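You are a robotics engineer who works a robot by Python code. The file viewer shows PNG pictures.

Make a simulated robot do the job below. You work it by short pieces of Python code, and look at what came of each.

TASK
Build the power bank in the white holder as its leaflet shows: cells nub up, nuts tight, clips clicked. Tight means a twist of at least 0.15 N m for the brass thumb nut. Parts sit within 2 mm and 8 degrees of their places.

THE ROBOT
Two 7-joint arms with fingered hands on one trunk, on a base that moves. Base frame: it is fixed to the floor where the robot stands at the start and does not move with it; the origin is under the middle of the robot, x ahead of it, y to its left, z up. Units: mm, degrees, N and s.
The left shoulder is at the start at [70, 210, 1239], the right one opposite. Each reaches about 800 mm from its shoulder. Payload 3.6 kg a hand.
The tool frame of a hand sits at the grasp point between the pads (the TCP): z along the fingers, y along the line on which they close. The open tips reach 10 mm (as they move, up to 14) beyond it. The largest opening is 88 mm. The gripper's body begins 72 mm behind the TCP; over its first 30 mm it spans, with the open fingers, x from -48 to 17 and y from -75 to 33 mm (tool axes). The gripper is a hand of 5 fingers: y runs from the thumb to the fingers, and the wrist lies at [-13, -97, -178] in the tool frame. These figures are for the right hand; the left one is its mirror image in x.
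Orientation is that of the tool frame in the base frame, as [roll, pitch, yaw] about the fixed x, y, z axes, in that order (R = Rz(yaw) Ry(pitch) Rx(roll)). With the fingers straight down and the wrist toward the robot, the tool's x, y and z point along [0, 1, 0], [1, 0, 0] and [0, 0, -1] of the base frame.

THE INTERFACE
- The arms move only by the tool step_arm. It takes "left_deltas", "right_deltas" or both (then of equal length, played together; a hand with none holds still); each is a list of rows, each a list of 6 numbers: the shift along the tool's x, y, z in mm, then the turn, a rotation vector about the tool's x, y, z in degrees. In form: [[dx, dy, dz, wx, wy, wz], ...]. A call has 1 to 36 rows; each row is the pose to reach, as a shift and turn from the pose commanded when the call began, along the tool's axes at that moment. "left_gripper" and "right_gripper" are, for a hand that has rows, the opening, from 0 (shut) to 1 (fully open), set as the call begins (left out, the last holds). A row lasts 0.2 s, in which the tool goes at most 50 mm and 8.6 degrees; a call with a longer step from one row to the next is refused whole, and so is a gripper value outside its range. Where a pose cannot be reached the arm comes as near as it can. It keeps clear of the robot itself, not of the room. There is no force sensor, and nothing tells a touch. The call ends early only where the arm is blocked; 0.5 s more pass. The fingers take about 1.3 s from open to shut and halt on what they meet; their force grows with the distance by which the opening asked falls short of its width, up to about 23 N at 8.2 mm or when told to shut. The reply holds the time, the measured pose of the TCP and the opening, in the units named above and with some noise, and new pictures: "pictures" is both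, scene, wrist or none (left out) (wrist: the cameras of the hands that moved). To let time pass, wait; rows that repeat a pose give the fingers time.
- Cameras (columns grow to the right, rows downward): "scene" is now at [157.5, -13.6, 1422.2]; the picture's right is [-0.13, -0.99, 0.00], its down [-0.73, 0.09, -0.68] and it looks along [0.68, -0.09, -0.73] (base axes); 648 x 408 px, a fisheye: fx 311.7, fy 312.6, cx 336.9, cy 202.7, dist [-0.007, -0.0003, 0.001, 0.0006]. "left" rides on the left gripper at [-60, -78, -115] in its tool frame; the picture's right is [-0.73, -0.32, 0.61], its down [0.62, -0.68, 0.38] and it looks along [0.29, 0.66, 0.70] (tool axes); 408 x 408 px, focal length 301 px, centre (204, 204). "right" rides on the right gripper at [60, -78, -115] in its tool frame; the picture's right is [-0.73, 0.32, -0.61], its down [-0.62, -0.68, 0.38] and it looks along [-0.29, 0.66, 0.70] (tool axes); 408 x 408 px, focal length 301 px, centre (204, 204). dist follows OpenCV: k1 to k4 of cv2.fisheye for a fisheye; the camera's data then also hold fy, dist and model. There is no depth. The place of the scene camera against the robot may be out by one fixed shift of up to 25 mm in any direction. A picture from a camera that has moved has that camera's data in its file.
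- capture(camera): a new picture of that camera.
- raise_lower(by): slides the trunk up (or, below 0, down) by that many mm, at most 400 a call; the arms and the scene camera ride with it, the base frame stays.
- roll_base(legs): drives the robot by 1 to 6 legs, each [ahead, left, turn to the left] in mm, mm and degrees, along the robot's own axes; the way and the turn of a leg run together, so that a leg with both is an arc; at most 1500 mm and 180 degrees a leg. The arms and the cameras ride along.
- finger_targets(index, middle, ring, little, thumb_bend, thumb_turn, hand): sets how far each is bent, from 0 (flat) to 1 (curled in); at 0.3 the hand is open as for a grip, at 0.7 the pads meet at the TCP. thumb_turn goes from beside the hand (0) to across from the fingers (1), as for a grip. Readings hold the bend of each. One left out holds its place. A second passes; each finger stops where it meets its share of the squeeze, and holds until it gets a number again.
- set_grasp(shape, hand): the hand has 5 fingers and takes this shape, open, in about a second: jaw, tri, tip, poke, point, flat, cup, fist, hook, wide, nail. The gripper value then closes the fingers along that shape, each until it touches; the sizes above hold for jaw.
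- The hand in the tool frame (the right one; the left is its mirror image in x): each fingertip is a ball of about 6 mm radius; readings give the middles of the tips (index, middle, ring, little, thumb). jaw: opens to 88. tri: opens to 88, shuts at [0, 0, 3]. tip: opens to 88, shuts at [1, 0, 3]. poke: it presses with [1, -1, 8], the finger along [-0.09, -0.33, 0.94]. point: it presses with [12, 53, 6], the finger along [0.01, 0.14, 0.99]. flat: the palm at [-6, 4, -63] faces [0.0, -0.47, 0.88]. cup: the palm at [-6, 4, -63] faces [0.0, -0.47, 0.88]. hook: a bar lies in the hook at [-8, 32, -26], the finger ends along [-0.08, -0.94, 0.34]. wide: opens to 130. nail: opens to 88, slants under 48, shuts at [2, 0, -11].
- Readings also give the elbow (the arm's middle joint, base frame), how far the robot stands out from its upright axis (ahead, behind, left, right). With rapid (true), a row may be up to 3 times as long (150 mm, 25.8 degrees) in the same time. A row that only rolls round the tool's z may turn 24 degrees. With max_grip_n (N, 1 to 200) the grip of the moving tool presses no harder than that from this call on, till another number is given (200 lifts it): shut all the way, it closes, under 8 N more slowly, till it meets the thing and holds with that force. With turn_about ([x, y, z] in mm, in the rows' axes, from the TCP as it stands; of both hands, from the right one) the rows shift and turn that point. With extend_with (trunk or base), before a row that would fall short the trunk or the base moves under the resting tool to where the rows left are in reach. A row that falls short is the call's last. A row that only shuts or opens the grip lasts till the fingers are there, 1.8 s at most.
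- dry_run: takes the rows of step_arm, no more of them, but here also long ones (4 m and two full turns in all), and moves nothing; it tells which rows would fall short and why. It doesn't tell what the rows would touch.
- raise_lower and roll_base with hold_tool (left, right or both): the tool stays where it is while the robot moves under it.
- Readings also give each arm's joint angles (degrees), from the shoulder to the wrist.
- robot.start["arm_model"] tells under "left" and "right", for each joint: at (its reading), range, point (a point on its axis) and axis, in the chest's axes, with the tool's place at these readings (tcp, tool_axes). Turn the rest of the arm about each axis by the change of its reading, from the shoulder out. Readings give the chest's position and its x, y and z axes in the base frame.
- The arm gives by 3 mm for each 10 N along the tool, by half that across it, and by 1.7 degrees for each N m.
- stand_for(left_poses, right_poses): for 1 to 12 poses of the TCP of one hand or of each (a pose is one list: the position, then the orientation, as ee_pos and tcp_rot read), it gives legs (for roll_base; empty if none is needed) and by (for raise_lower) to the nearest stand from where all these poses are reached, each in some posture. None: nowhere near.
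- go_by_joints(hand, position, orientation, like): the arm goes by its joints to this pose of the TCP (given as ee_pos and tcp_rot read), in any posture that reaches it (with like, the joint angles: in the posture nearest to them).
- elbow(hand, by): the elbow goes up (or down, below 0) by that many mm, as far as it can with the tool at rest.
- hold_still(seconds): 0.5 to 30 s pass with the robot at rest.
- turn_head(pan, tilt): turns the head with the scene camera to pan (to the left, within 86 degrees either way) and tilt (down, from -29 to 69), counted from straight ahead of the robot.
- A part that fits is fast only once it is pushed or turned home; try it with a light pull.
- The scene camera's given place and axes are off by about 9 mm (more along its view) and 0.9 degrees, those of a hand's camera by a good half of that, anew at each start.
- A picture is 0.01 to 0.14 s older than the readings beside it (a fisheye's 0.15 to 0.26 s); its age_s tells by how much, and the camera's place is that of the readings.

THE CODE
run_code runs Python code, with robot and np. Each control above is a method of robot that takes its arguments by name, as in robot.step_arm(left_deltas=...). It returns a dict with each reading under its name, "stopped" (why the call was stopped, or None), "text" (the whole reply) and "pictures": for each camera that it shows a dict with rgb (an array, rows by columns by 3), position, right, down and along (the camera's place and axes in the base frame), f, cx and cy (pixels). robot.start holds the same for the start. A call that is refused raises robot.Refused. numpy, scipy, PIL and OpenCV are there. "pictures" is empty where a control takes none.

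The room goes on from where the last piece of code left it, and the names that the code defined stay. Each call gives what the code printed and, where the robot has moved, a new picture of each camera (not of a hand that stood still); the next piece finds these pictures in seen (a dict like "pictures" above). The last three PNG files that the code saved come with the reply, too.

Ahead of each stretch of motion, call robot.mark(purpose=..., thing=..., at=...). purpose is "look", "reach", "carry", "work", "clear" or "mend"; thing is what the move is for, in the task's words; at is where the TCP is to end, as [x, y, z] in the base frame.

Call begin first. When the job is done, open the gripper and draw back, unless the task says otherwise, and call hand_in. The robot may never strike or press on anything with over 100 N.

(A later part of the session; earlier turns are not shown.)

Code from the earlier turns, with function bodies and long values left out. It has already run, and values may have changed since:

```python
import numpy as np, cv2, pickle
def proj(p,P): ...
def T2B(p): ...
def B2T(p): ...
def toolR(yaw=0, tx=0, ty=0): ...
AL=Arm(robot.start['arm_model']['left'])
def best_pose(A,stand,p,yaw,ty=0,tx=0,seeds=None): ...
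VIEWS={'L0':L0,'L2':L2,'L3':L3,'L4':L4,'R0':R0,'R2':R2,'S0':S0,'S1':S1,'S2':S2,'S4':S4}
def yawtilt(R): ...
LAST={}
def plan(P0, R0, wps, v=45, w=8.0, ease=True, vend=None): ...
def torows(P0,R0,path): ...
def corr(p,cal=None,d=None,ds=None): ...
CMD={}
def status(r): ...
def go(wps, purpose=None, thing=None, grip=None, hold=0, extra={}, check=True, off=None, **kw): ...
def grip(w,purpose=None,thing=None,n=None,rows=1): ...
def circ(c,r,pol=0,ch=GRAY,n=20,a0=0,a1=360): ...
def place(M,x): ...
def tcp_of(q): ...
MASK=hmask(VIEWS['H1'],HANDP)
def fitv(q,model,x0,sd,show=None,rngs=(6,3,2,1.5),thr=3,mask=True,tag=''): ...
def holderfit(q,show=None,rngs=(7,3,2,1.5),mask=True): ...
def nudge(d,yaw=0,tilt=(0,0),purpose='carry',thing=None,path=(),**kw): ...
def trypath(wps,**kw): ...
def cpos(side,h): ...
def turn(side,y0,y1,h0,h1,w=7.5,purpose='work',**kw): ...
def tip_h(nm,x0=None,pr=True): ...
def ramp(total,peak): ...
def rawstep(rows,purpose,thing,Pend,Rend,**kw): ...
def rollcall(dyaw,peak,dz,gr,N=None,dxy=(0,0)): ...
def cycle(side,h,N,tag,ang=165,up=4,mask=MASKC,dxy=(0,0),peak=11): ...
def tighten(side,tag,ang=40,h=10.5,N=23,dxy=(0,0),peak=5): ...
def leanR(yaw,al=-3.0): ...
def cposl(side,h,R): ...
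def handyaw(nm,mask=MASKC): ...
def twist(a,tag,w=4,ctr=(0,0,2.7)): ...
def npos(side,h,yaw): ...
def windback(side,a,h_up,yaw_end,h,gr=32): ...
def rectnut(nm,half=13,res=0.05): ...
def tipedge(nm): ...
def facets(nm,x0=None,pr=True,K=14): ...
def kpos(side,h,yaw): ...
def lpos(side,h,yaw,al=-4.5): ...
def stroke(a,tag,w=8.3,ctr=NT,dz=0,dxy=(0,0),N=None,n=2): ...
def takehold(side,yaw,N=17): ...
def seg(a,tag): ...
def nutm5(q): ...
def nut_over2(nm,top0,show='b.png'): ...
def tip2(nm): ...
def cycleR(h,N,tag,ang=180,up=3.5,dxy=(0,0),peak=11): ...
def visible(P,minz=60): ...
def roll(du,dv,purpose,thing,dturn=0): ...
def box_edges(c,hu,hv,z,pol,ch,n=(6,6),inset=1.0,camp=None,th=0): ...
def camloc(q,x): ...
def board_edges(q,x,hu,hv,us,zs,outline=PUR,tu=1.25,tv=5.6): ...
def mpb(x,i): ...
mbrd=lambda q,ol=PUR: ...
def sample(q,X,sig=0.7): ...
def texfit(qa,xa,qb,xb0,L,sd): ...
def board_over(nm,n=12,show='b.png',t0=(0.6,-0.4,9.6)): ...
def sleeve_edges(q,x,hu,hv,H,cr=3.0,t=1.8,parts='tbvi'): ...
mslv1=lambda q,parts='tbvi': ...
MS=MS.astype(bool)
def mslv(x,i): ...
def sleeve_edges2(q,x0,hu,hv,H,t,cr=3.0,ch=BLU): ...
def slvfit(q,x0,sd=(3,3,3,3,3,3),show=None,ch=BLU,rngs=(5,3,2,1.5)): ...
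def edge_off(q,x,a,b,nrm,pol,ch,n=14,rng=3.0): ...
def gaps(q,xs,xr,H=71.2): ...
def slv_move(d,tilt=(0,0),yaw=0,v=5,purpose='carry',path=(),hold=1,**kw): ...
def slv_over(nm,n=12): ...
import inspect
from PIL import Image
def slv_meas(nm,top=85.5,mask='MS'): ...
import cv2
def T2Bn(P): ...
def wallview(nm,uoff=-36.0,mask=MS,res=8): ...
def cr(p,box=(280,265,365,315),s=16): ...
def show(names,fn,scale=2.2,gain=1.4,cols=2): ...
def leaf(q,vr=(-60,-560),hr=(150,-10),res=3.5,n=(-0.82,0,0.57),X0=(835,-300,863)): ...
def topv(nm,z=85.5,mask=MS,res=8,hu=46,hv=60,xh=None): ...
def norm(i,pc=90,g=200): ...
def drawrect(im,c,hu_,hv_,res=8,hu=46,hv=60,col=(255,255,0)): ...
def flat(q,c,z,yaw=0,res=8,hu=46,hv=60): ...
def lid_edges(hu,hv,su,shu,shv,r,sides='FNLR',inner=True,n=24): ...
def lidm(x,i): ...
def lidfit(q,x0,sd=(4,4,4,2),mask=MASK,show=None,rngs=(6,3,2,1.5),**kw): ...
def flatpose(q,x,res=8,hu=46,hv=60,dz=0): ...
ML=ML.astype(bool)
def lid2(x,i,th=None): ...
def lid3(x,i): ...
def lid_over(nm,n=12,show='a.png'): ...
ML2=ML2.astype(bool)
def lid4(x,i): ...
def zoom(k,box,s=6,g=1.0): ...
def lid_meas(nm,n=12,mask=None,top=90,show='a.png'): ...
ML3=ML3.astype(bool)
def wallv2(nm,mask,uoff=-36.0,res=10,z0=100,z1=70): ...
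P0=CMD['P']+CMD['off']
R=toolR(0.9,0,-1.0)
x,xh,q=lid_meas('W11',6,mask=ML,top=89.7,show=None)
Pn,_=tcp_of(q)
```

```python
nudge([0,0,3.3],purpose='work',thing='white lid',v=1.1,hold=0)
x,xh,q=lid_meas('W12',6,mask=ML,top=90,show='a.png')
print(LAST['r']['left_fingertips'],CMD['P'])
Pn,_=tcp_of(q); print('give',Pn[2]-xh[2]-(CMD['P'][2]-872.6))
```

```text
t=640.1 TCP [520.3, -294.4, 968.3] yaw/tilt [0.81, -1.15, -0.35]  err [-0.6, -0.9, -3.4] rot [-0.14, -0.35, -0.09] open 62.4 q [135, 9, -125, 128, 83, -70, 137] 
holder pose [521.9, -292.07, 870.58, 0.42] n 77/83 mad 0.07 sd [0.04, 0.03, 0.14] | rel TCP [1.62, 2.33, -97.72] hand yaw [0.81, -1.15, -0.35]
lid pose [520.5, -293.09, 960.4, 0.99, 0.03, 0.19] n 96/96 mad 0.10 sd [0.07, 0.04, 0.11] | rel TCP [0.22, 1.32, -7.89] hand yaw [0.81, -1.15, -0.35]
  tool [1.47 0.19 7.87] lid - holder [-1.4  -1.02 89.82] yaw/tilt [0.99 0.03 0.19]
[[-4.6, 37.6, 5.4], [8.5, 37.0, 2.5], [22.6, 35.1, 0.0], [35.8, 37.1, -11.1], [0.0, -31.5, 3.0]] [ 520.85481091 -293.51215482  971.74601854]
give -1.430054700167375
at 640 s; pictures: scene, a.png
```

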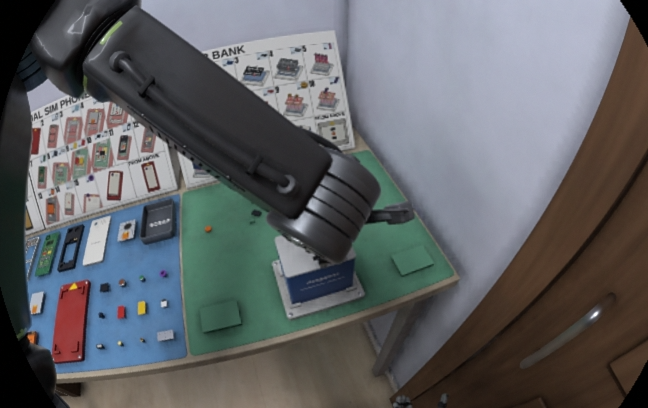

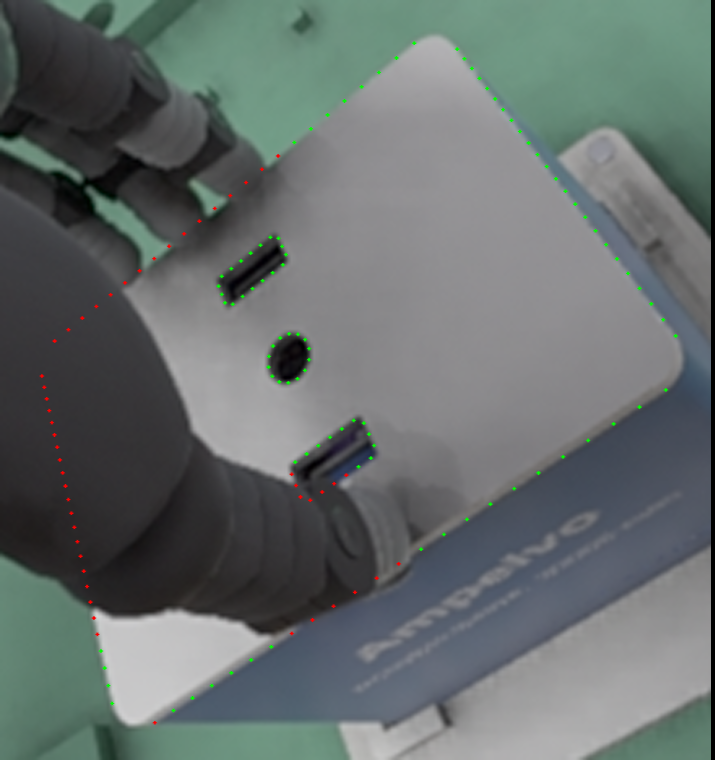

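```python
nudge([0,0,1.0],purpose='work',thing='white lid',v=1.0,hold=0)
x,xh,q=lid_meas('W13',6,mask=ML,top=90,show='a.png')
print(LAST['r']['left_fingertips'],CMD['P'])
Pn,_=tcp_of(q); print('give',Pn[2]-xh[2]-(CMD['P'][2]-872.65))
```

```text
t=641.0 TCP [521.8, -294.1, 971.7] yaw/tilt [0.94, -1.16, -0.18]  err [0.9, -0.5, -1.1] rot [-0.16, -0.18, 0.04] open 28.4 q [135, 9, -125, 128, 83, -70, 136] 
holder pose [523.01, -291.31, 871.74, 0.45] n 79/84 mad 0.07 sd [0.04, 0.03, 0.14] | rel TCP [1.24, 2.75, -99.91] hand yaw [0.94, -1.16, -0.18]
lid pose [521.58, -292.29, 961.62, 1.05, -0.01, 0.23] n 82/87 mad 0.11 sd [0.07, 0.04, 0.11] | rel TCP [-0.19, 1.77, -10.03] hand yaw [0.94, -1.16, -0.18]
  tool [ 1.98 -0.2   9.99] lid - holder [-1.44 -0.98 89.88] yaw/tilt [ 1.05 -0.01  0.23]
[[-5.0, 22.5, 2.5], [9.9, 19.8, 2.8], [23.2, 22.8, 0.5], [36.3, 23.8, -9.4], [-0.4, -11.5, 0.6]] [ 520.85481091 -293.51215482  972.74601854]
give -0.18530731500379716
at 642 s; pictures: scene, left, a.png
```

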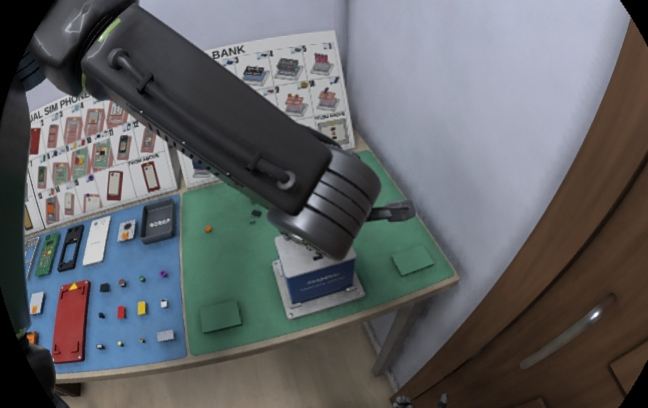

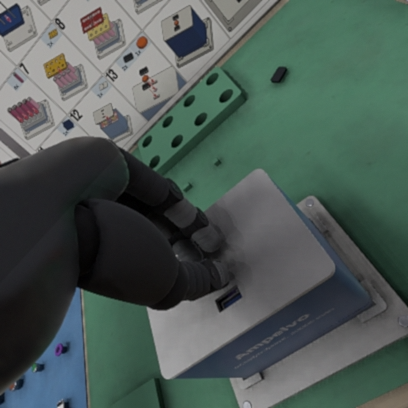

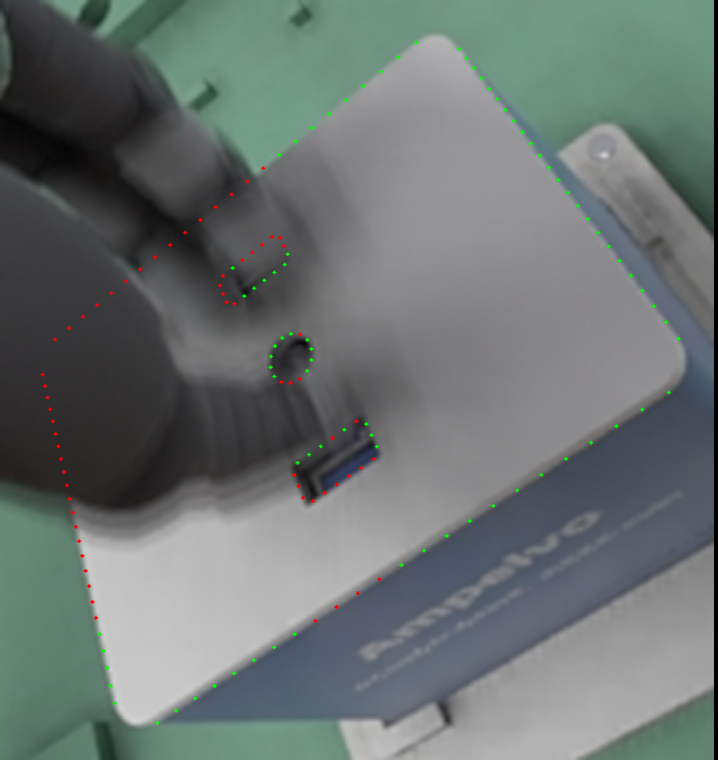

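```python
def crops(P,names,half=26,s=10,fn='a.png',cols=4,gam=0.55):
    ims=[]
    for k in names:
        q=corr(VIEWS[k]); px=np.asarray(proj(q,T2Bn(np.array([P],float))))[0]; d=np.linalg.norm(B2T(q['position'])-P)
        sc=s*d/200
        M=np.array([[sc,0,half*s-px[0]*sc],[0,sc,half*s-px[1]*sc]])
        a=cv2.warpAffine(q['rgb'].astype(np.float32),M,(2*half*s,2*half*s),flags=cv2.INTER_CUBIC)
        a=np.clip((np.clip(a,0,None)/np.percentile(a,90))**gam*230,0,255).astype(np.uint8).copy()
        c=B2T(q['position'])-P
        cv2.putText(a,'%s el%.0f az%.0f d%.0f'%(k,np.degrees(np.arcsin(c[2]/d)),np.degrees(np.arctan2(c[1],c[0])),d),(5,25),0,0.7,(255,255,0),2); ims.append(a)
    while len(ims)%cols: ims.append(np.zeros_like(ims[0]))
    Image.fromarray(np.vstack([np.hstack(ims[i:i+cols]) for i in range(0,len(ims),cols)])).save(fn)
C1=np.array([699,-220,865.]); C2=np.array([728,-408,865.]); BT=np.array([693.5,-118,865.])
for P in (C1,C2,BT): print([(a,b) for a,b,c in visible(P)][:30])
```

```text
[(140, 'Pc1'), (140, 'Qc1'), (153, 'N6'), (154, 'N5'), (165, 'N2'), (166, 'N1'), (169, 'C1'), (170, 'C2'), (170, 'N7'), (176, 'N3'), (178, 'N4'), (191, 'G2'), (191, 'G3'), (206, 'C0'), (207, 'W2'), (207, 'W3'), (217, 'W4'), (220, 'W1'), (229, 'G1'), (267, 'I1834'), (267, 'S1834'), (273, 'N1834'), (274, 'U3'), (275, 'U2'), (278, 'K1'), (278, 'O1834'), (285, 'U4'), (285, 'U5'), (287, 'M7g'), (289, 'U1')]
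[(162, 'M0'), (163, 'M3'), (207, 'Qc6'), (208, 'Pc6'), (209, 'Pc3'), (209, 'Qc3'), (222, 'N6'), (223, 'N5'), (234, 'N2'), (235, 'N1'), (237, 'N0'), (238, 'Pc5'), (238, 'Qc5'), (239, 'N7'), (245, 'N3'), (247, 'N4'), (248, 'Qc2'), (250, 'Pc2'), (251, 'M100'), (251, 'M101'), (251, 'M110'), (251, 'M111'), (252, 'M81'), (252, 'M90'), (253, 'M80'), (253, 'M82'), (253, 'Qc1'), (254, 'Pc1'), (258, 'M7'), (261, 'Qc4')]
[(122, 'G3'), (123, 'G2'), (274, 'K5'), (275, 'K4'), (275, 'K6'), (277, 'K3'), (278, 'K2'), (281, 'K7'), (281, 'K8'), (281, 'K9'), (306, 'K1'), (324, 'M14g'), (326, 'M14'), (327, 'M15'), (329, 'M16'), (331, 'N26'), (331, 'N26g'), (332, 'G0'), (364, 'N13'), (365, 'N12'), (367, 'N11'), (369, 'N10'), (372, 'N9'), (381, 'N8'), (537, 'L0'), (555, 'L2')]
at 642 s; pictures: none, as the robot has not moved
```

```python
crops(C1,['Pc1','N6','N2','C1','G2','W3','W1','K1','U3','G1','C0','N4'],fn='a.png',half=22)
crops(C2,['M0','M3','Qc6','Pc3','N6','N2','N0','V0'],fn='b.png',half=22)
crops(BT,['G3','G2','K5','K3','K7','K1','M14','N26'],fn='c.png',half=22)
```

```text
at 642 s; pictures: a.png, b.png, c.png
```

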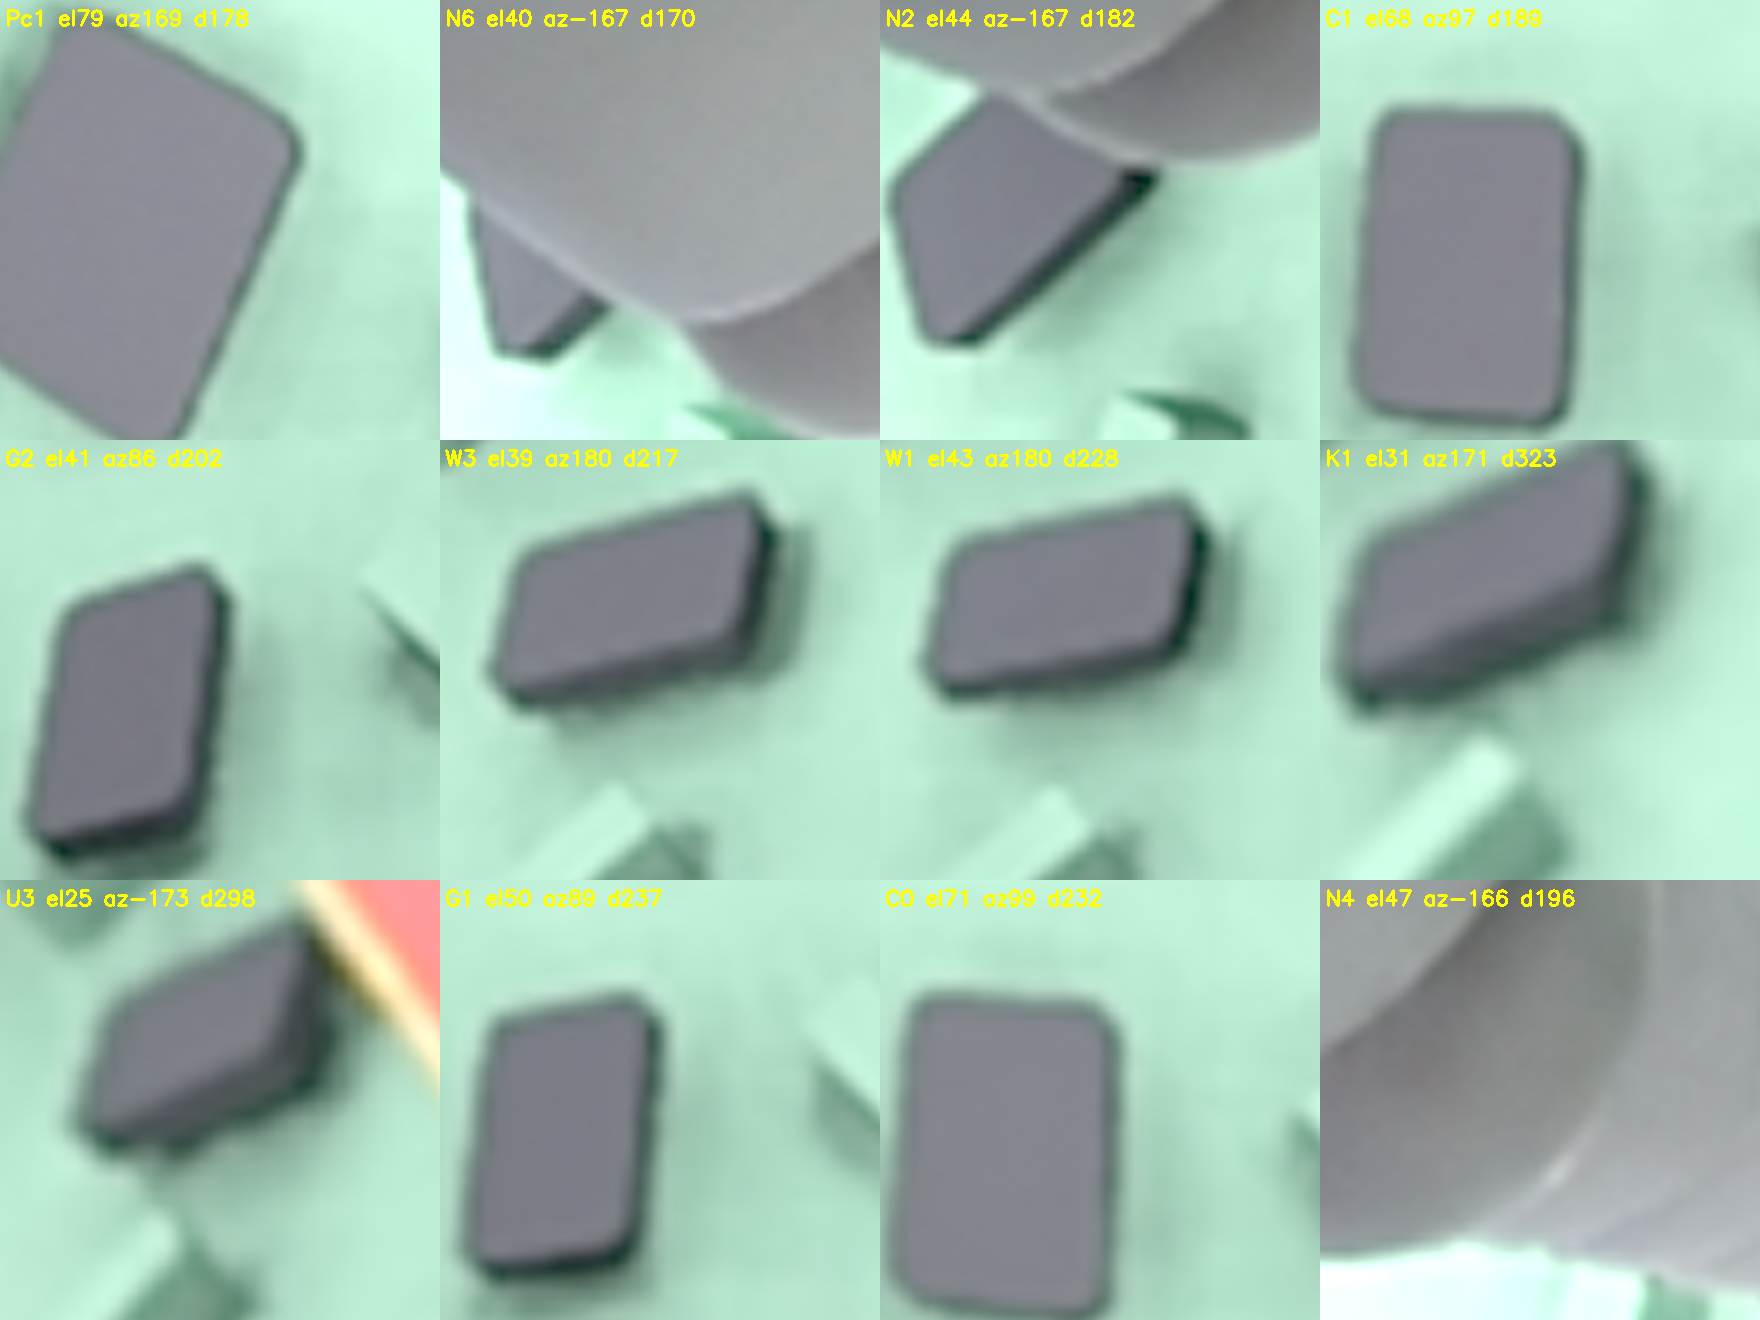

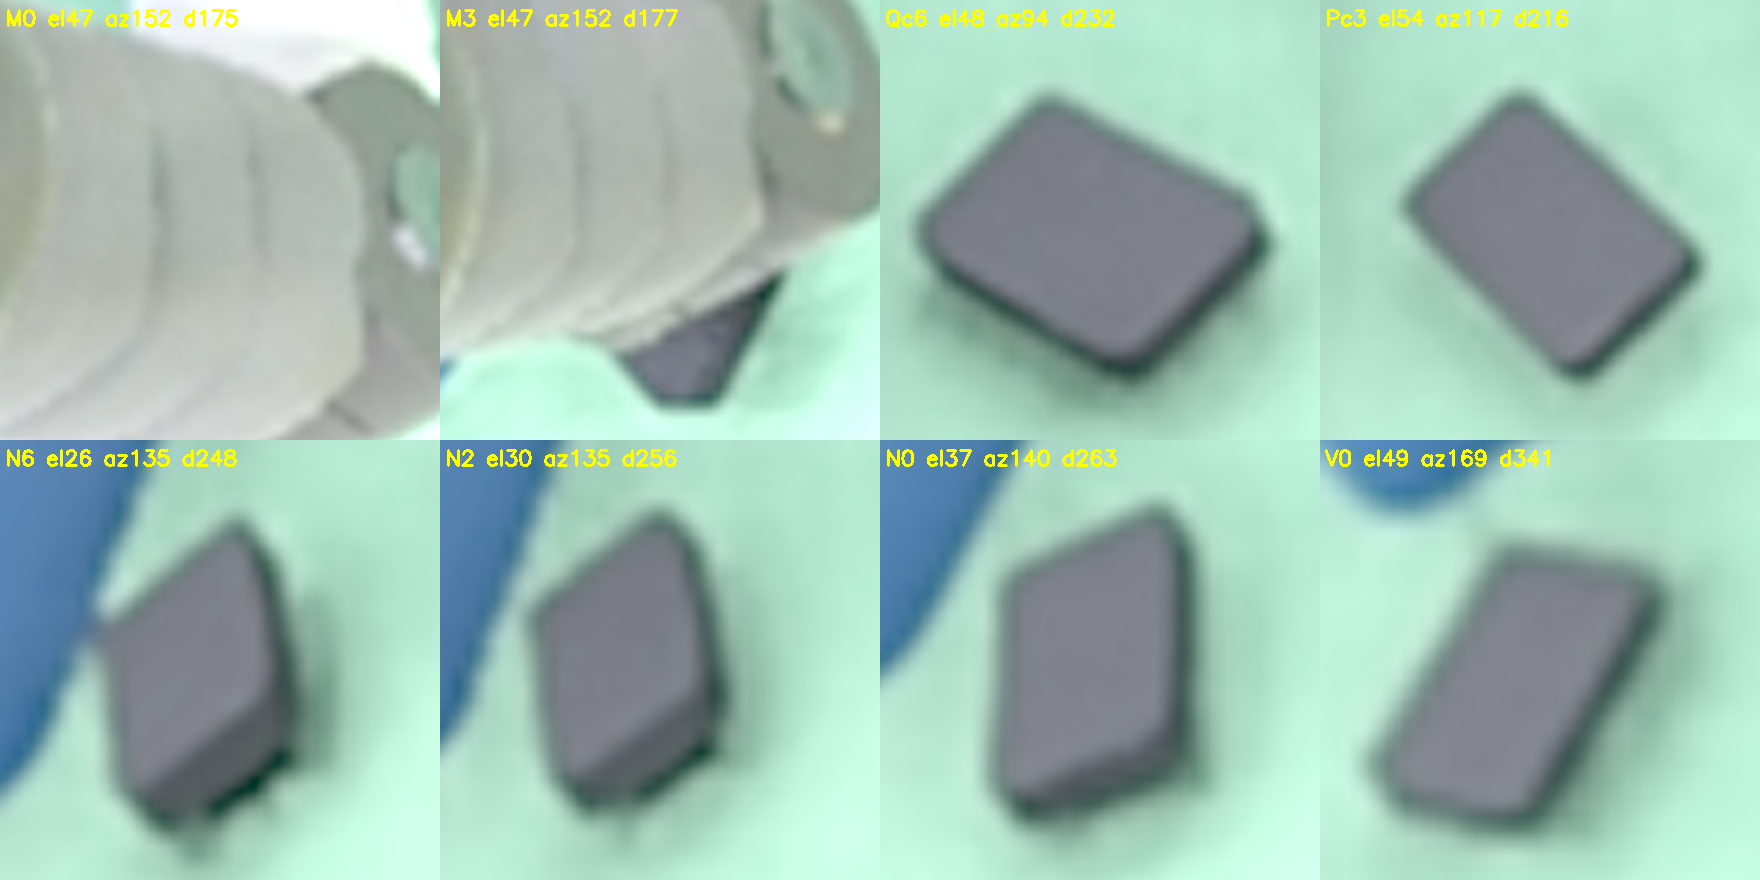

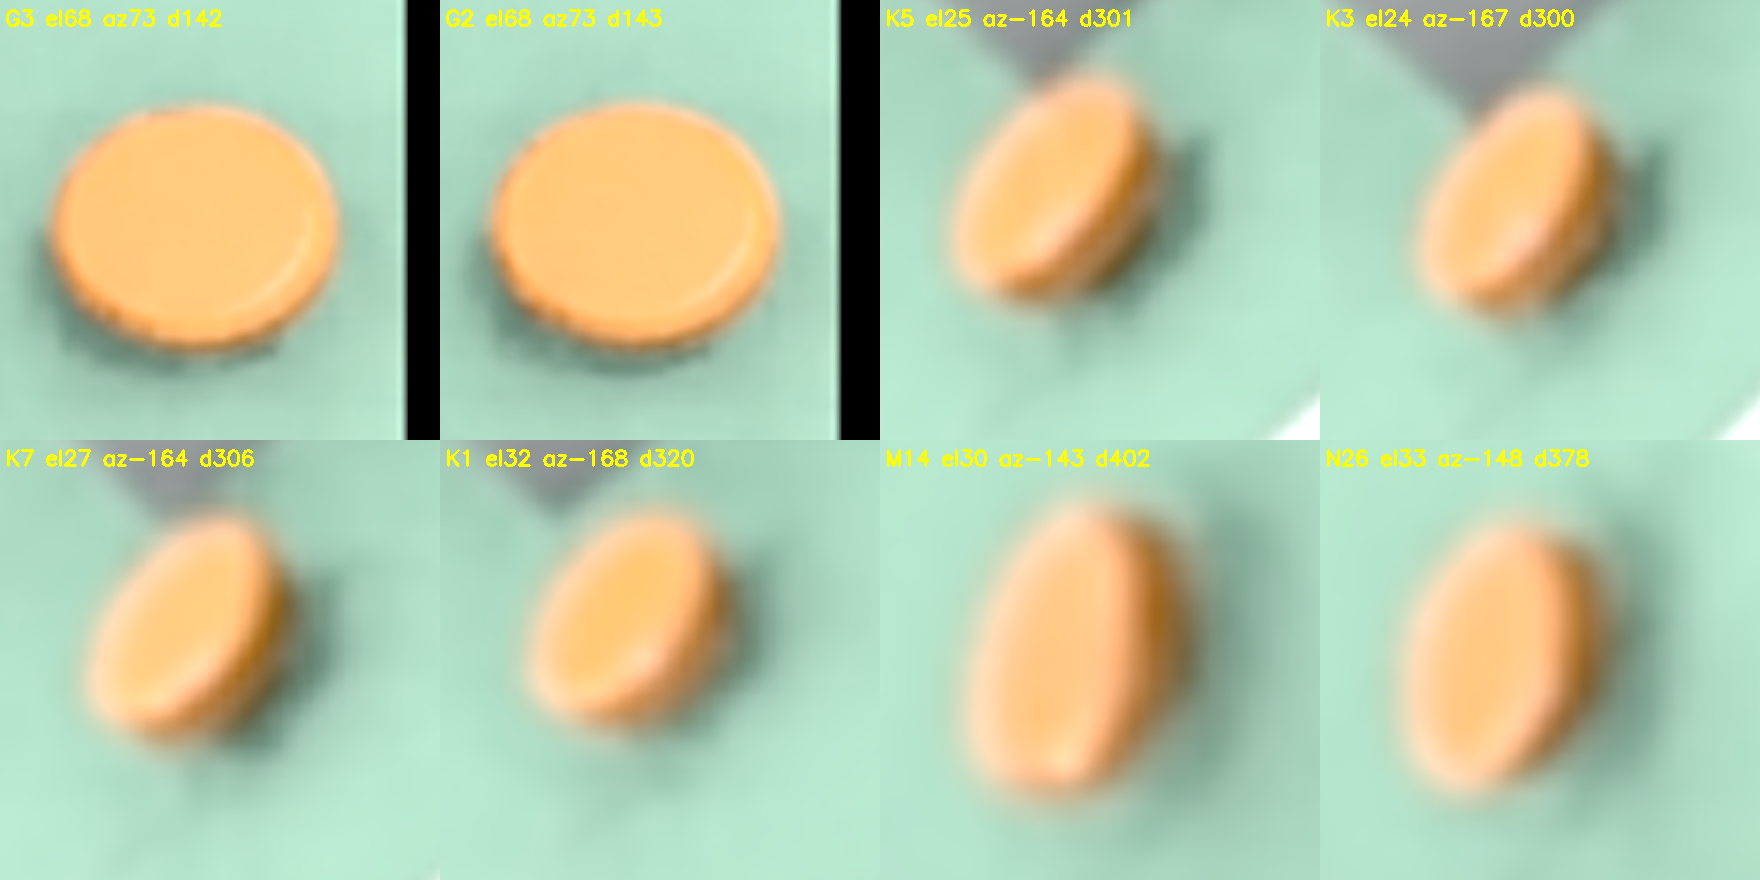

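```python
LUM=(0.2,0.6,0.2)
def cov_edges(q,x,hu,hv,th,pol=1,ch=LUM,n=(12,7)):
    return box_edges((0,0),hu,hv,0,pol,ch,n,1.8,camloc(q,x[:4]),th)
# local u = short axis, local v = long axis
ims=[]
for k,C in [('Pc1',C1),('C1',C1),('W3',C1),('Pc3',C2),('Qc6',C2),('V0',C2)]:
    ims.append(norm(flat(corr(VIEWS[k]),C[:2],868,res=14,hu=18,hv=18),90,220))
Image.fromarray(np.vstack([np.hstack(ims[:3]),np.hstack(ims[3:])])).save('a.png')
```

```text
at 642 s; pictures: a.png
```

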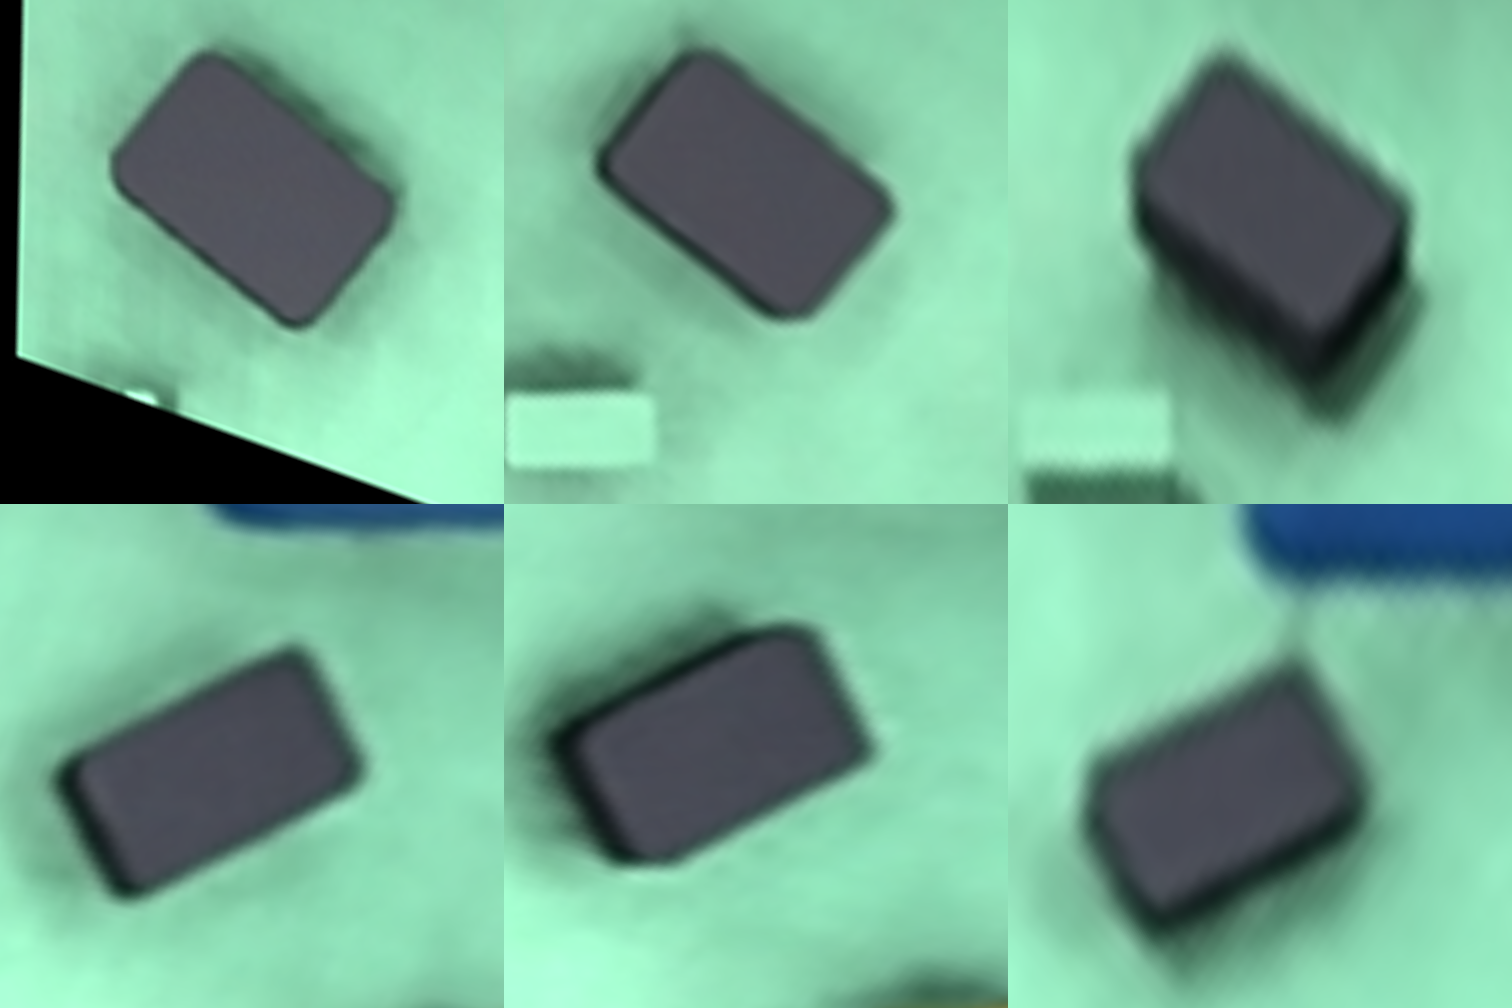

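```python
for k,C,ps in [('Pc1',(703.3,-220),-39),('C1',(704,-220),-39),('G2',(704,-220),-39),('G1',(704,-220),-39),('W3',(703,-220),-39),('W1',(703,-220),-39),('Pc3',(727,-406),28),('Qc6',(728,-406),28),('N0',(727,-406),28),('N6',(727,-406),28),('V0',(725,-406),28)]:
    q=corr(VIEWS[k]); x0=np.array([C[0],C[1],867.7,ps,5.9,9.4])
    x=fitv(q,lambda x,i:place(cov_edges(q,x0,x[4],x[5],2.8),x[:4]),x0,[4,4,0.01,5,1,1],mask=None,tag=k,rngs=(6,4,3,2,1.5))
for k in ['N5','N6','N7','N8','N9','M0','M1','M2','M3','M4']:
    r=VIEWS[k]['r']; P,Rn=tcp_of(corr(VIEWS[k]))
    print(k,r['left_shape'],round(r['left_opening'],1),P.round(1),yawtilt(Rn).round(1),np.array(r['left_fingertips']).round(1).tolist())
show(['N6','N7','N8','M0','M2','M3'],'a.png',scale=1.6,cols=3)
```

```text
Pc1 pose [704.3, -220.57, 867.7, -39.1, 6.76, 9.43] n 34/38 mad 0.06 sd [0.04, 0.04, 0.01] | rel TCP [-46.48, 48.93, -56.35] hand yaw [-70.02, 0.1, -0.62]
C1 pose [703.86, -219.75, 867.7, -39.27, 6.02, 9.48] n 38/38 mad 0.09 sd [0.04, 0.05, 0.01] | rel TCP [-46.65, 10.84, -55.96] hand yaw [-90.05, 0.08, -0.28]
G2 pose [706.3, -219.44, 867.7, -38.69, 6.01, 11.21] n 35/36 mad 0.08 sd [0.06, 0.07, 0.01] | rel TCP [-59.36, -70.5, -12.29] hand yaw [-91.69, -0.2, 0.14]
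G1 pose [705.09, -221.84, 867.7, -38.87, 5.93, 9.52] n 38/38 mad 0.07 sd [0.07, 0.07, 0.01] | rel TCP [-54.4, -70.82, -63.67] hand yaw [-91.55, 0.31, -0.47]
W3 pose [703.44, -220.59, 867.7, -39.81, 6.35, 9.51] n 33/38 mad 0.09 sd [0.08, 0.08, 0.01] | rel TCP [94.54, -55.25, -11.57] hand yaw [0.36, -3.2, 0.04]
W1 pose [704.06, -220.38, 867.7, -39.96, 6.15, 9.39] n 36/38 mad 0.10 sd [0.08, 0.08, 0.01] | rel TCP [93.68, -54.33, -30.89] hand yaw [0.45, -3.21, 0.03]
Pc3 pose [727.26, -405.99, 867.7, 27.21, 5.81, 9.39] n 38/38 mad 0.04 sd [0.05, 0.07, 0.01] | rel TCP [-26.36, -55.26, -55.2] hand yaw [-70.11, 0.04, -0.4]
Qc6 pose [728.87, -406.11, 867.7, 27.48, 5.91, 9.46] n 38/38 mad 0.06 sd [0.05, 0.07, 0.01] | rel TCP [-72.23, -96.03, -54.44] hand yaw [-70.35, 0.17, -0.48]
N0 pose [726.74, -406.11, 867.7, 27.88, 5.99, 10.16] n 34/38 mad 0.07 sd [0.07, 0.1, 0.01] | rel TCP [61.71, -143.44, -38.39] hand yaw [-29.98, -0.13, -0.38]
N6 pose [727.12, -404.27, 867.7, 27.5, 5.91, 11.26] n 33/36 mad 0.10 sd [0.09, 0.13, 0.01] | rel TCP [57.22, -140.32, 10.88] hand yaw [-45.03, 0.06, -0.04]
V0 pose [726.25, -405.6, 867.7, 27.75, 5.93, 9.34] n 38/38 mad 0.04 sd [0.08, 0.09, 0.01] | rel TCP [137.21, -94.51, -134.22] hand yaw [-0.05, -3.17, 0.03]
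N5 nail 32.2 [ 669.9 -264.2  857.8] [-45.2  -0.    0. ] [[-0.6, 22.2, -8.9], [7.7, -3.5, -40.1], [20.4, -5.5, -47.5], [31.4, -6.2, -51.9], [0.4, -23.2, -12.1]]
N6 nail 17.6 [ 669.9 -263.9  856.8] [-45.    0.1  -0. ] [[-0.8, 14.3, -10.9], [7.2, -3.8, -45.2], [20.9, -6.4, -50.6], [29.7, -6.1, -56.7], [-1.3, -16.6, -12.5]]
N7 nail 17.1 [ 668.3 -265.   880. ] [-45.1   0.   -0. ] [[-0.8, 14.3, -10.9], [8.0, -2.0, -47.5], [21.5, -4.9, -53.0], [31.1, -5.1, -57.9], [-2.1, -16.7, -11.2]]
N8 nail 17.3 [ 521.6 -267.8  965.9] [30. -0. -0.] [[-0.8, 14.3, -10.9], [8.0, -2.0, -47.5], [21.7, -4.7, -53.7], [31.1, -5.1, -57.9], [-1.3, -15.7, -11.7]]
N9 nail 17.3 [ 522.5 -268.2  951.2] [30.   6.5 -0.8] [[-0.8, 14.3, -10.9], [8.0, -2.0, -47.5], [21.7, -4.7, -53.7], [31.1, -5.1, -57.9], [-1.3, -15.7, -11.7]]
M0 nail 32.7 [ 698.2 -428.6  883.6] [-88.2   7.2  -0. ] [[-1.3, 22.9, -10.7], [6.9, -3.8, -39.4], [21.2, -5.6, -46.2], [29.8, -7.8, -51.5], [-1.1, -22.9, -11.6]]
M1 nail 32.7 [ 702.4 -429.9  858.4] [-88.2   7.2  -0. ] [[-1.3, 22.9, -10.7], [6.9, -3.8, -39.4], [21.2, -5.6, -46.2], [29.8, -7.8, -51.5], [-1.1, -22.9, -11.6]]
M2 nail 18.3 [ 699.8 -428.5  857.6] [-88.1   7.1  -0.1] [[-2.1, 14.3, -10.6], [7.2, -3.2, -42.6], [21.2, -6.5, -49.0], [30.4, -7.0, -54.1], [-1.6, -15.6, -11.3]]
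M3 nail 16.5 [ 697.2 -428.4  885.3] [-88.3   7.1  -0.1] [[-2.1, 14.3, -10.6], [7.5, -2.0, -48.8], [20.8, -5.4, -54.7], [31.6, -6.0, -58.7], [-1.0, -15.7, -11.3]]
M4 nail 16.3 [ 522.  -311.2  966.2] [24.8 10.   0.2] [[-2.1, 14.3, -10.6], [7.5, -2.0, -48.8], [20.9, -4.2, -55.5], [31.1, -4.3, -59.7], [-3.0, -16.4, -11.8]]
at 642 s; pictures: a.png
```

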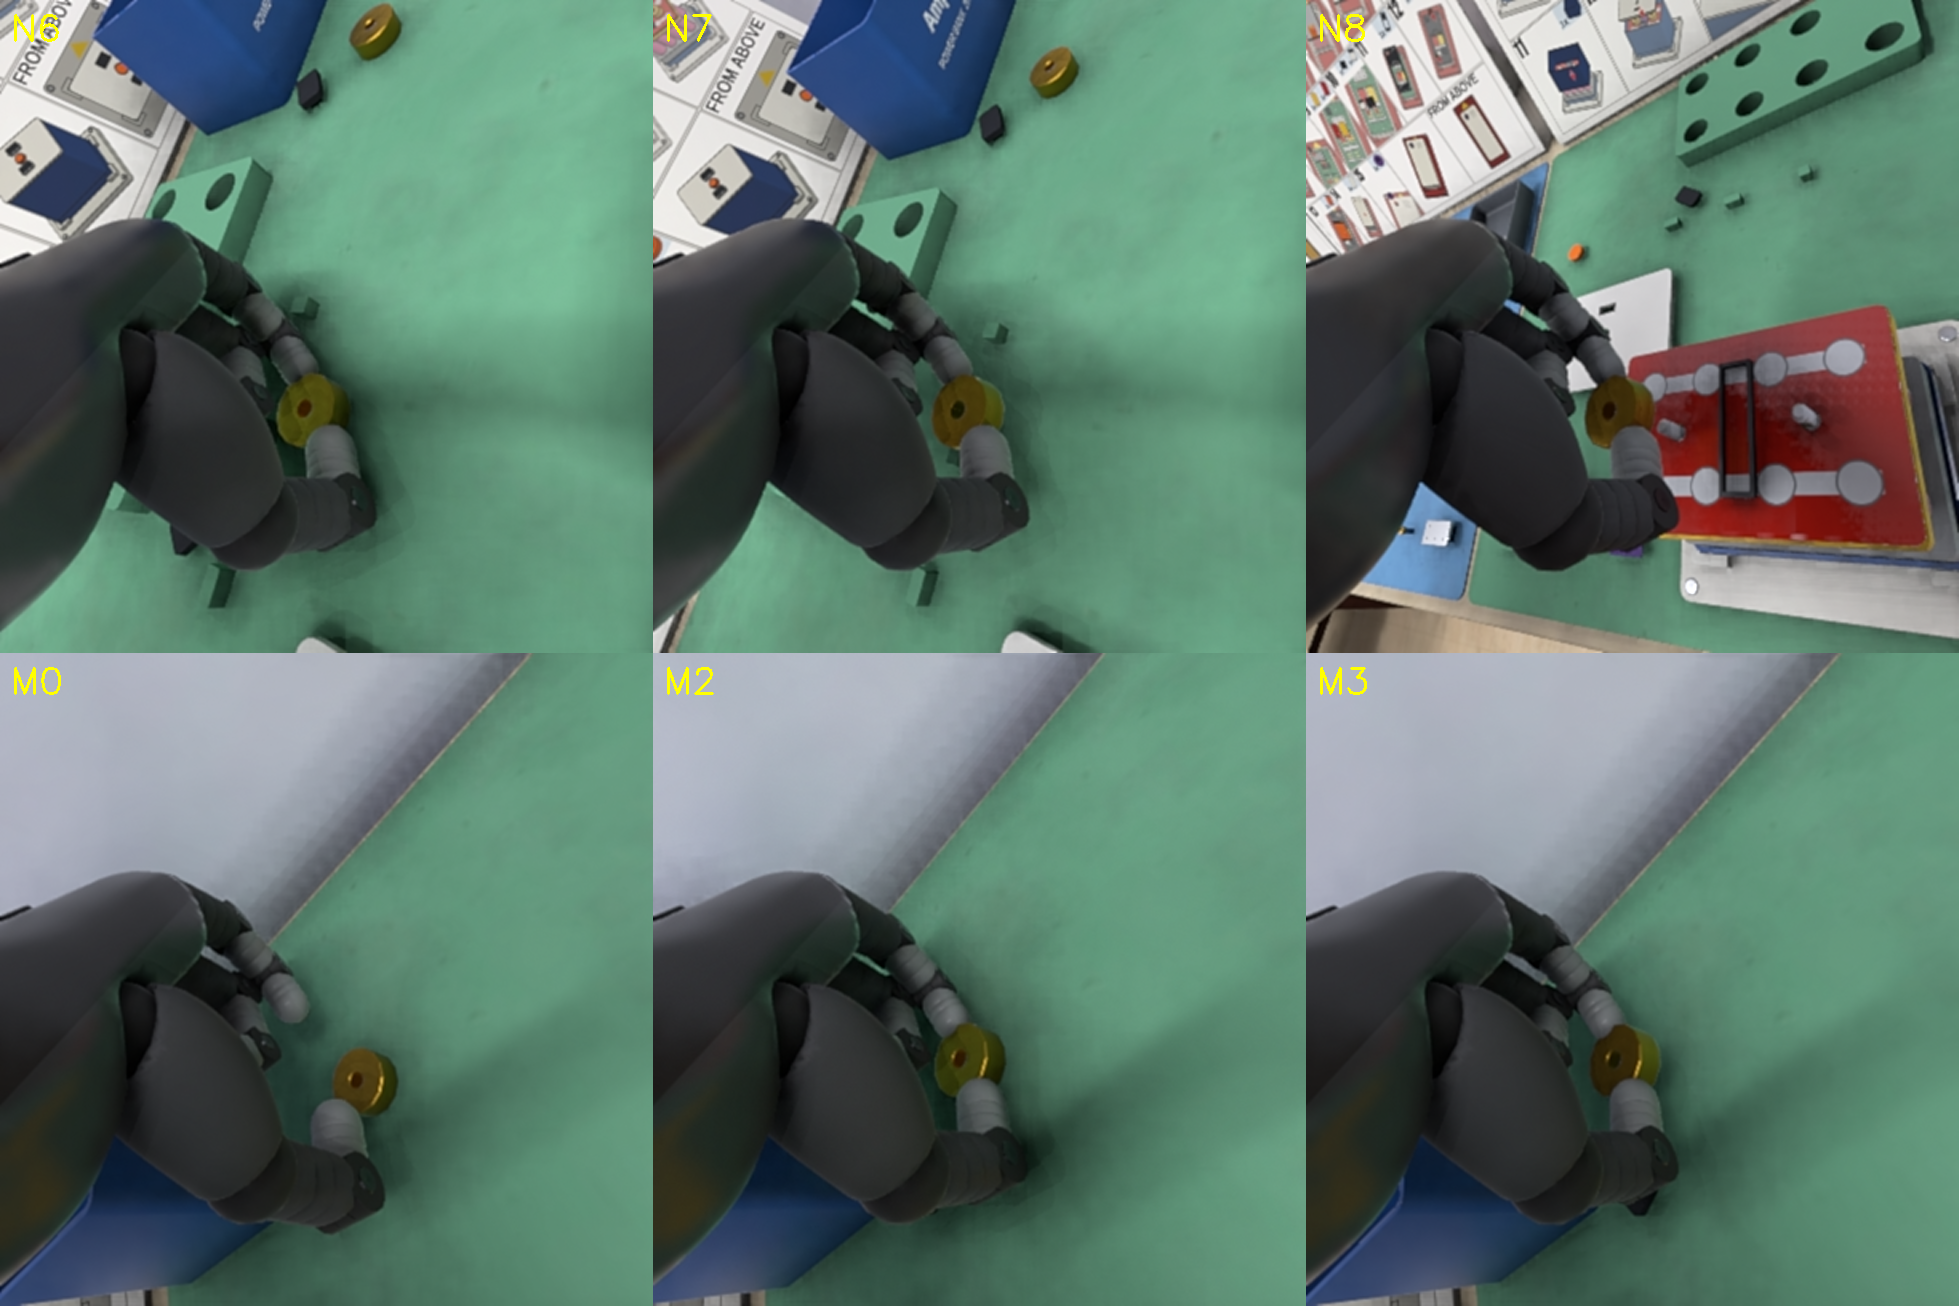

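```python
for nm,P,yaws in [('c1',(704,-220.4,859),[-129.4,-39.4]),('c2',(727,-405.8,859),[-62.4,27.6,-152.4]),('btn',(693.5,-118,859),[-45,-60,-89,-110]),('far',(541,-291,955),[-89,0.9]),('near',(503,-291,955),[-89,0.9])]:
    for yw in yaws:
        for ty in [0]:
            r=best_pose(AL,(128,-164,23,1129),np.array(P,float),yw,ty)
            print(nm,yw,ty,None if r is None else (round(r[0],1),r[1].round(0),r[2].round(0)))
for k in ['G2','G3','K5','K7','K1','N26']:
    q=corr(VIEWS[k]); x0=np.array([693.5,-118,867.5,0,7.2])
    c=camloc(q,x0[:4]); az=np.degrees(np.arctan2(c[1],c[0]))
    def mdl(x,i): return place(np.vstack([circ((0,0,0),x[4],-1,(1,-1,0),16,az+95,az+265),circ((0,0,-2.8),x[4],-1,(1,-1,0),16,az-85,az+85)]),x[:4])
    fitv(q,mdl,x0,[4,4,0.01,0.01,1],mask=None,tag=k,rngs=(6,4,3,2,1.5))
```

```text
c1 -129.4 0 (np.float64(14.6), array([  97.,   33., -123.,   65.,  149.,  -65.,  -97.]), array([ 579.,   34., 1146.]))
c1 -39.4 0 (np.float64(33.1), array([  95.,   49., -114.,  106.,   54.,  -45.,   59.]), array([ 560.,  114., 1138.]))
c2 -62.4 0 (np.float64(40.2), array([  86.,   17., -103.,   65.,   85.,  -40.,   13.]), array([ 574.,  -56., 1105.]))
c2 27.6 0 (np.float64(7.1), array([  95.,  -13., -134.,   41.,   92.,  -74.,  108.]), array([ 507., -196., 1137.]))
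Traceback (most recent call last):
  File "code273", line 5, in <module>
    print(nm,yw,ty,None if r is None else (round(r[0],1),r[1].round(0),r[2].round(0)))
                                                         ^^^^^^^^^^
AttributeError: 'NoneType' object has no attribute 'round'
at 642 s; pictures: none, as the robot has not moved
```

```python
for nm,P,yaws in [('btn',(693.5,-118,859),[-45,-60,-89,-110]),('far',(541,-291,955),[-89,0.9]),('near',(503,-291,955),[-89,0.9])]:
    for yw in yaws:
        r=best_pose(AL,(128,-164,23,1129),np.array(P,float),yw,0)
        print(nm,yw,None if r is None or r[1] is None else (round(r[0],1),r[1].round(0),r[2].round(0)))
for k in ['G2','G3','K5','K7','K1','N26']:
    q=corr(VIEWS[k]); x0=np.array([693.5,-118,867.5,0,7.2])
    c=camloc(q,x0[:4]); az=np.degrees(np.arctan2(c[1],c[0]))
    def mdl(x,i): return place(np.vstack([circ((0,0,0),x[4],-1,(1,-1,0),16,az+95,az+265),circ((0,0,-2.8),x[4],-1,(1,-1,0),16,az-85,az+85)]),x[:4])
    fitv(q,mdl,x0,[4,4,0.01,0.01,1],mask=None,tag=k,rngs=(6,4,3,2,1.5))
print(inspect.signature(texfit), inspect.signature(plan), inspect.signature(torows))
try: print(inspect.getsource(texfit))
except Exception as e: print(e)
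```

```text
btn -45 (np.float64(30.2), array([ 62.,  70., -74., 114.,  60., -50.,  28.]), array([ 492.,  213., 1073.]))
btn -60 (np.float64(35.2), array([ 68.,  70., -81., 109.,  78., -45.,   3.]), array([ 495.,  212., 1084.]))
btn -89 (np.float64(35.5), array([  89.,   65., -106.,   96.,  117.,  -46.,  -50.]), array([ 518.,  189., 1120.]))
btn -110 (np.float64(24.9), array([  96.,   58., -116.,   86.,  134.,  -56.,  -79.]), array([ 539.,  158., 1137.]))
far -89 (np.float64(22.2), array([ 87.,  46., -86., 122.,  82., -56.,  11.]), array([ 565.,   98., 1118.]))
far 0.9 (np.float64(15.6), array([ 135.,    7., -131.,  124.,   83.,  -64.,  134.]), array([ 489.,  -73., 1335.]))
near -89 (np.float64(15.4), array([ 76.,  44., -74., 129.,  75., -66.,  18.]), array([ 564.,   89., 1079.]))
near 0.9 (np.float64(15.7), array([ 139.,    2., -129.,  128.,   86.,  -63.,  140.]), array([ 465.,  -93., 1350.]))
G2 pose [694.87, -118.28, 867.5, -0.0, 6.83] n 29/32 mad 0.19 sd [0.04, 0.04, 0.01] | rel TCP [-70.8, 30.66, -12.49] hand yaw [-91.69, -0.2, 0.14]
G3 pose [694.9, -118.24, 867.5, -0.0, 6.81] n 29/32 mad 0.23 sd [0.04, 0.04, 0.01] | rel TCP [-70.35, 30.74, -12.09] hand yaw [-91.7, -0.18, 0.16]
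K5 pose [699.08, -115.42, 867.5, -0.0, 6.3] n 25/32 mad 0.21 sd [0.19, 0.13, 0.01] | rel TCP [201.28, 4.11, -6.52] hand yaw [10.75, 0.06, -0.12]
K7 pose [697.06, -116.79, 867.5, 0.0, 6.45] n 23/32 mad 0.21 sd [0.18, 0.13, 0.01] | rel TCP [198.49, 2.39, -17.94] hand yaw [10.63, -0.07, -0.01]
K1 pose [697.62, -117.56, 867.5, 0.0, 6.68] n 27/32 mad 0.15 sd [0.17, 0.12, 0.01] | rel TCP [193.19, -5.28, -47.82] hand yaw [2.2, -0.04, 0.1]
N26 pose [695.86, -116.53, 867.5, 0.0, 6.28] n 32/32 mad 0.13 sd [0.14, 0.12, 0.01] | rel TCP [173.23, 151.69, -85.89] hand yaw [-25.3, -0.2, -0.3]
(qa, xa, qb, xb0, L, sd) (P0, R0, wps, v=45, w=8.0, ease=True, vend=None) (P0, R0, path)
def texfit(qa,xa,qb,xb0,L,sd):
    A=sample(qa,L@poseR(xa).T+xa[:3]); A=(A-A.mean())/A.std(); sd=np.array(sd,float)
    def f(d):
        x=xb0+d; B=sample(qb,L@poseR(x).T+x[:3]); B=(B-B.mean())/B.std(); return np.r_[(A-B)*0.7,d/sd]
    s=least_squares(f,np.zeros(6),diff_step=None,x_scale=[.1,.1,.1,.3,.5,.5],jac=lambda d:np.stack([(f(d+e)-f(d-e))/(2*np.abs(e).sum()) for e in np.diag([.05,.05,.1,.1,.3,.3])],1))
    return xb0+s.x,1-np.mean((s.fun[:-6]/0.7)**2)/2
at 642 s; pictures: none, as the robot has not moved
```

```python
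nudge([6,6,22],purpose='clear',thing='white lid',v=12,hold=0,grip=50)
robot.mark(purpose='reach',thing='black port cover',at=T2B(np.array([704,-220.4,860.])).round(0).tolist())
r=robot.set_grasp(shape='nail',hand='left'); status(r)
P0=CMD['P']+CMD['off']
RC1=toolR(-129.4,0,0)
TN=np.array([-1.2,-0.7,0])     # closing centre in the tool
tg=np.array([703.9,-220.4,880.])-B2T(RC1@TN)
W=[(np.array([590,-262,1000.]),toolR(-45,0,0)),(np.array([665,-232,965.]),toolR(-100,0,0)),(tg+[-4,-1,25],RC1),(tg,RC1,12)]
print(trypath(W),trypath(W+[(tg+[0,0,-23],RC1,12)]))
```

```text
t=642.9 TCP [526.3, -287.1, 992.6] yaw/tilt [0.88, -1.2, -0.08]  err [-0.5, 0.4, -2.2] rot [-0.2, -0.08, -0.02] open 49.6 q [138, 12, -124, 128, 86, -70, 132] 
t=643.8 TCP [526.5, -287.1, 992.7] yaw/tilt [0.89, -1.18, -0.11]  err [-0.3, 0.4, -2.0] rot [-0.18, -0.12, -0.01] open 81.3 q [138, 12, -124, 128, 86, -70, 132] 
(20, 'every row is in reach\nleft fingertips at the last pose, as now bent (base frame): [[722.0, -39.0, 878.0], [748.0, 7.0, 919.0], [762.0, 5.0, 925.0], [771.0, 2.0, 930.0], [758.0, 53.0, 879.0]]') (22, 'every row is in reach\nleft fingertips at the last pose, as now bent (base frame): [[722.0, -39.0, 855.0], [749.0, 7.0, 896.0], [762.0, 5.0, 903.0], [770.0, 2.0, 907.0], [758.0, 53.0, 856.0]]')
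at 644 s; pictures: scene, left
```

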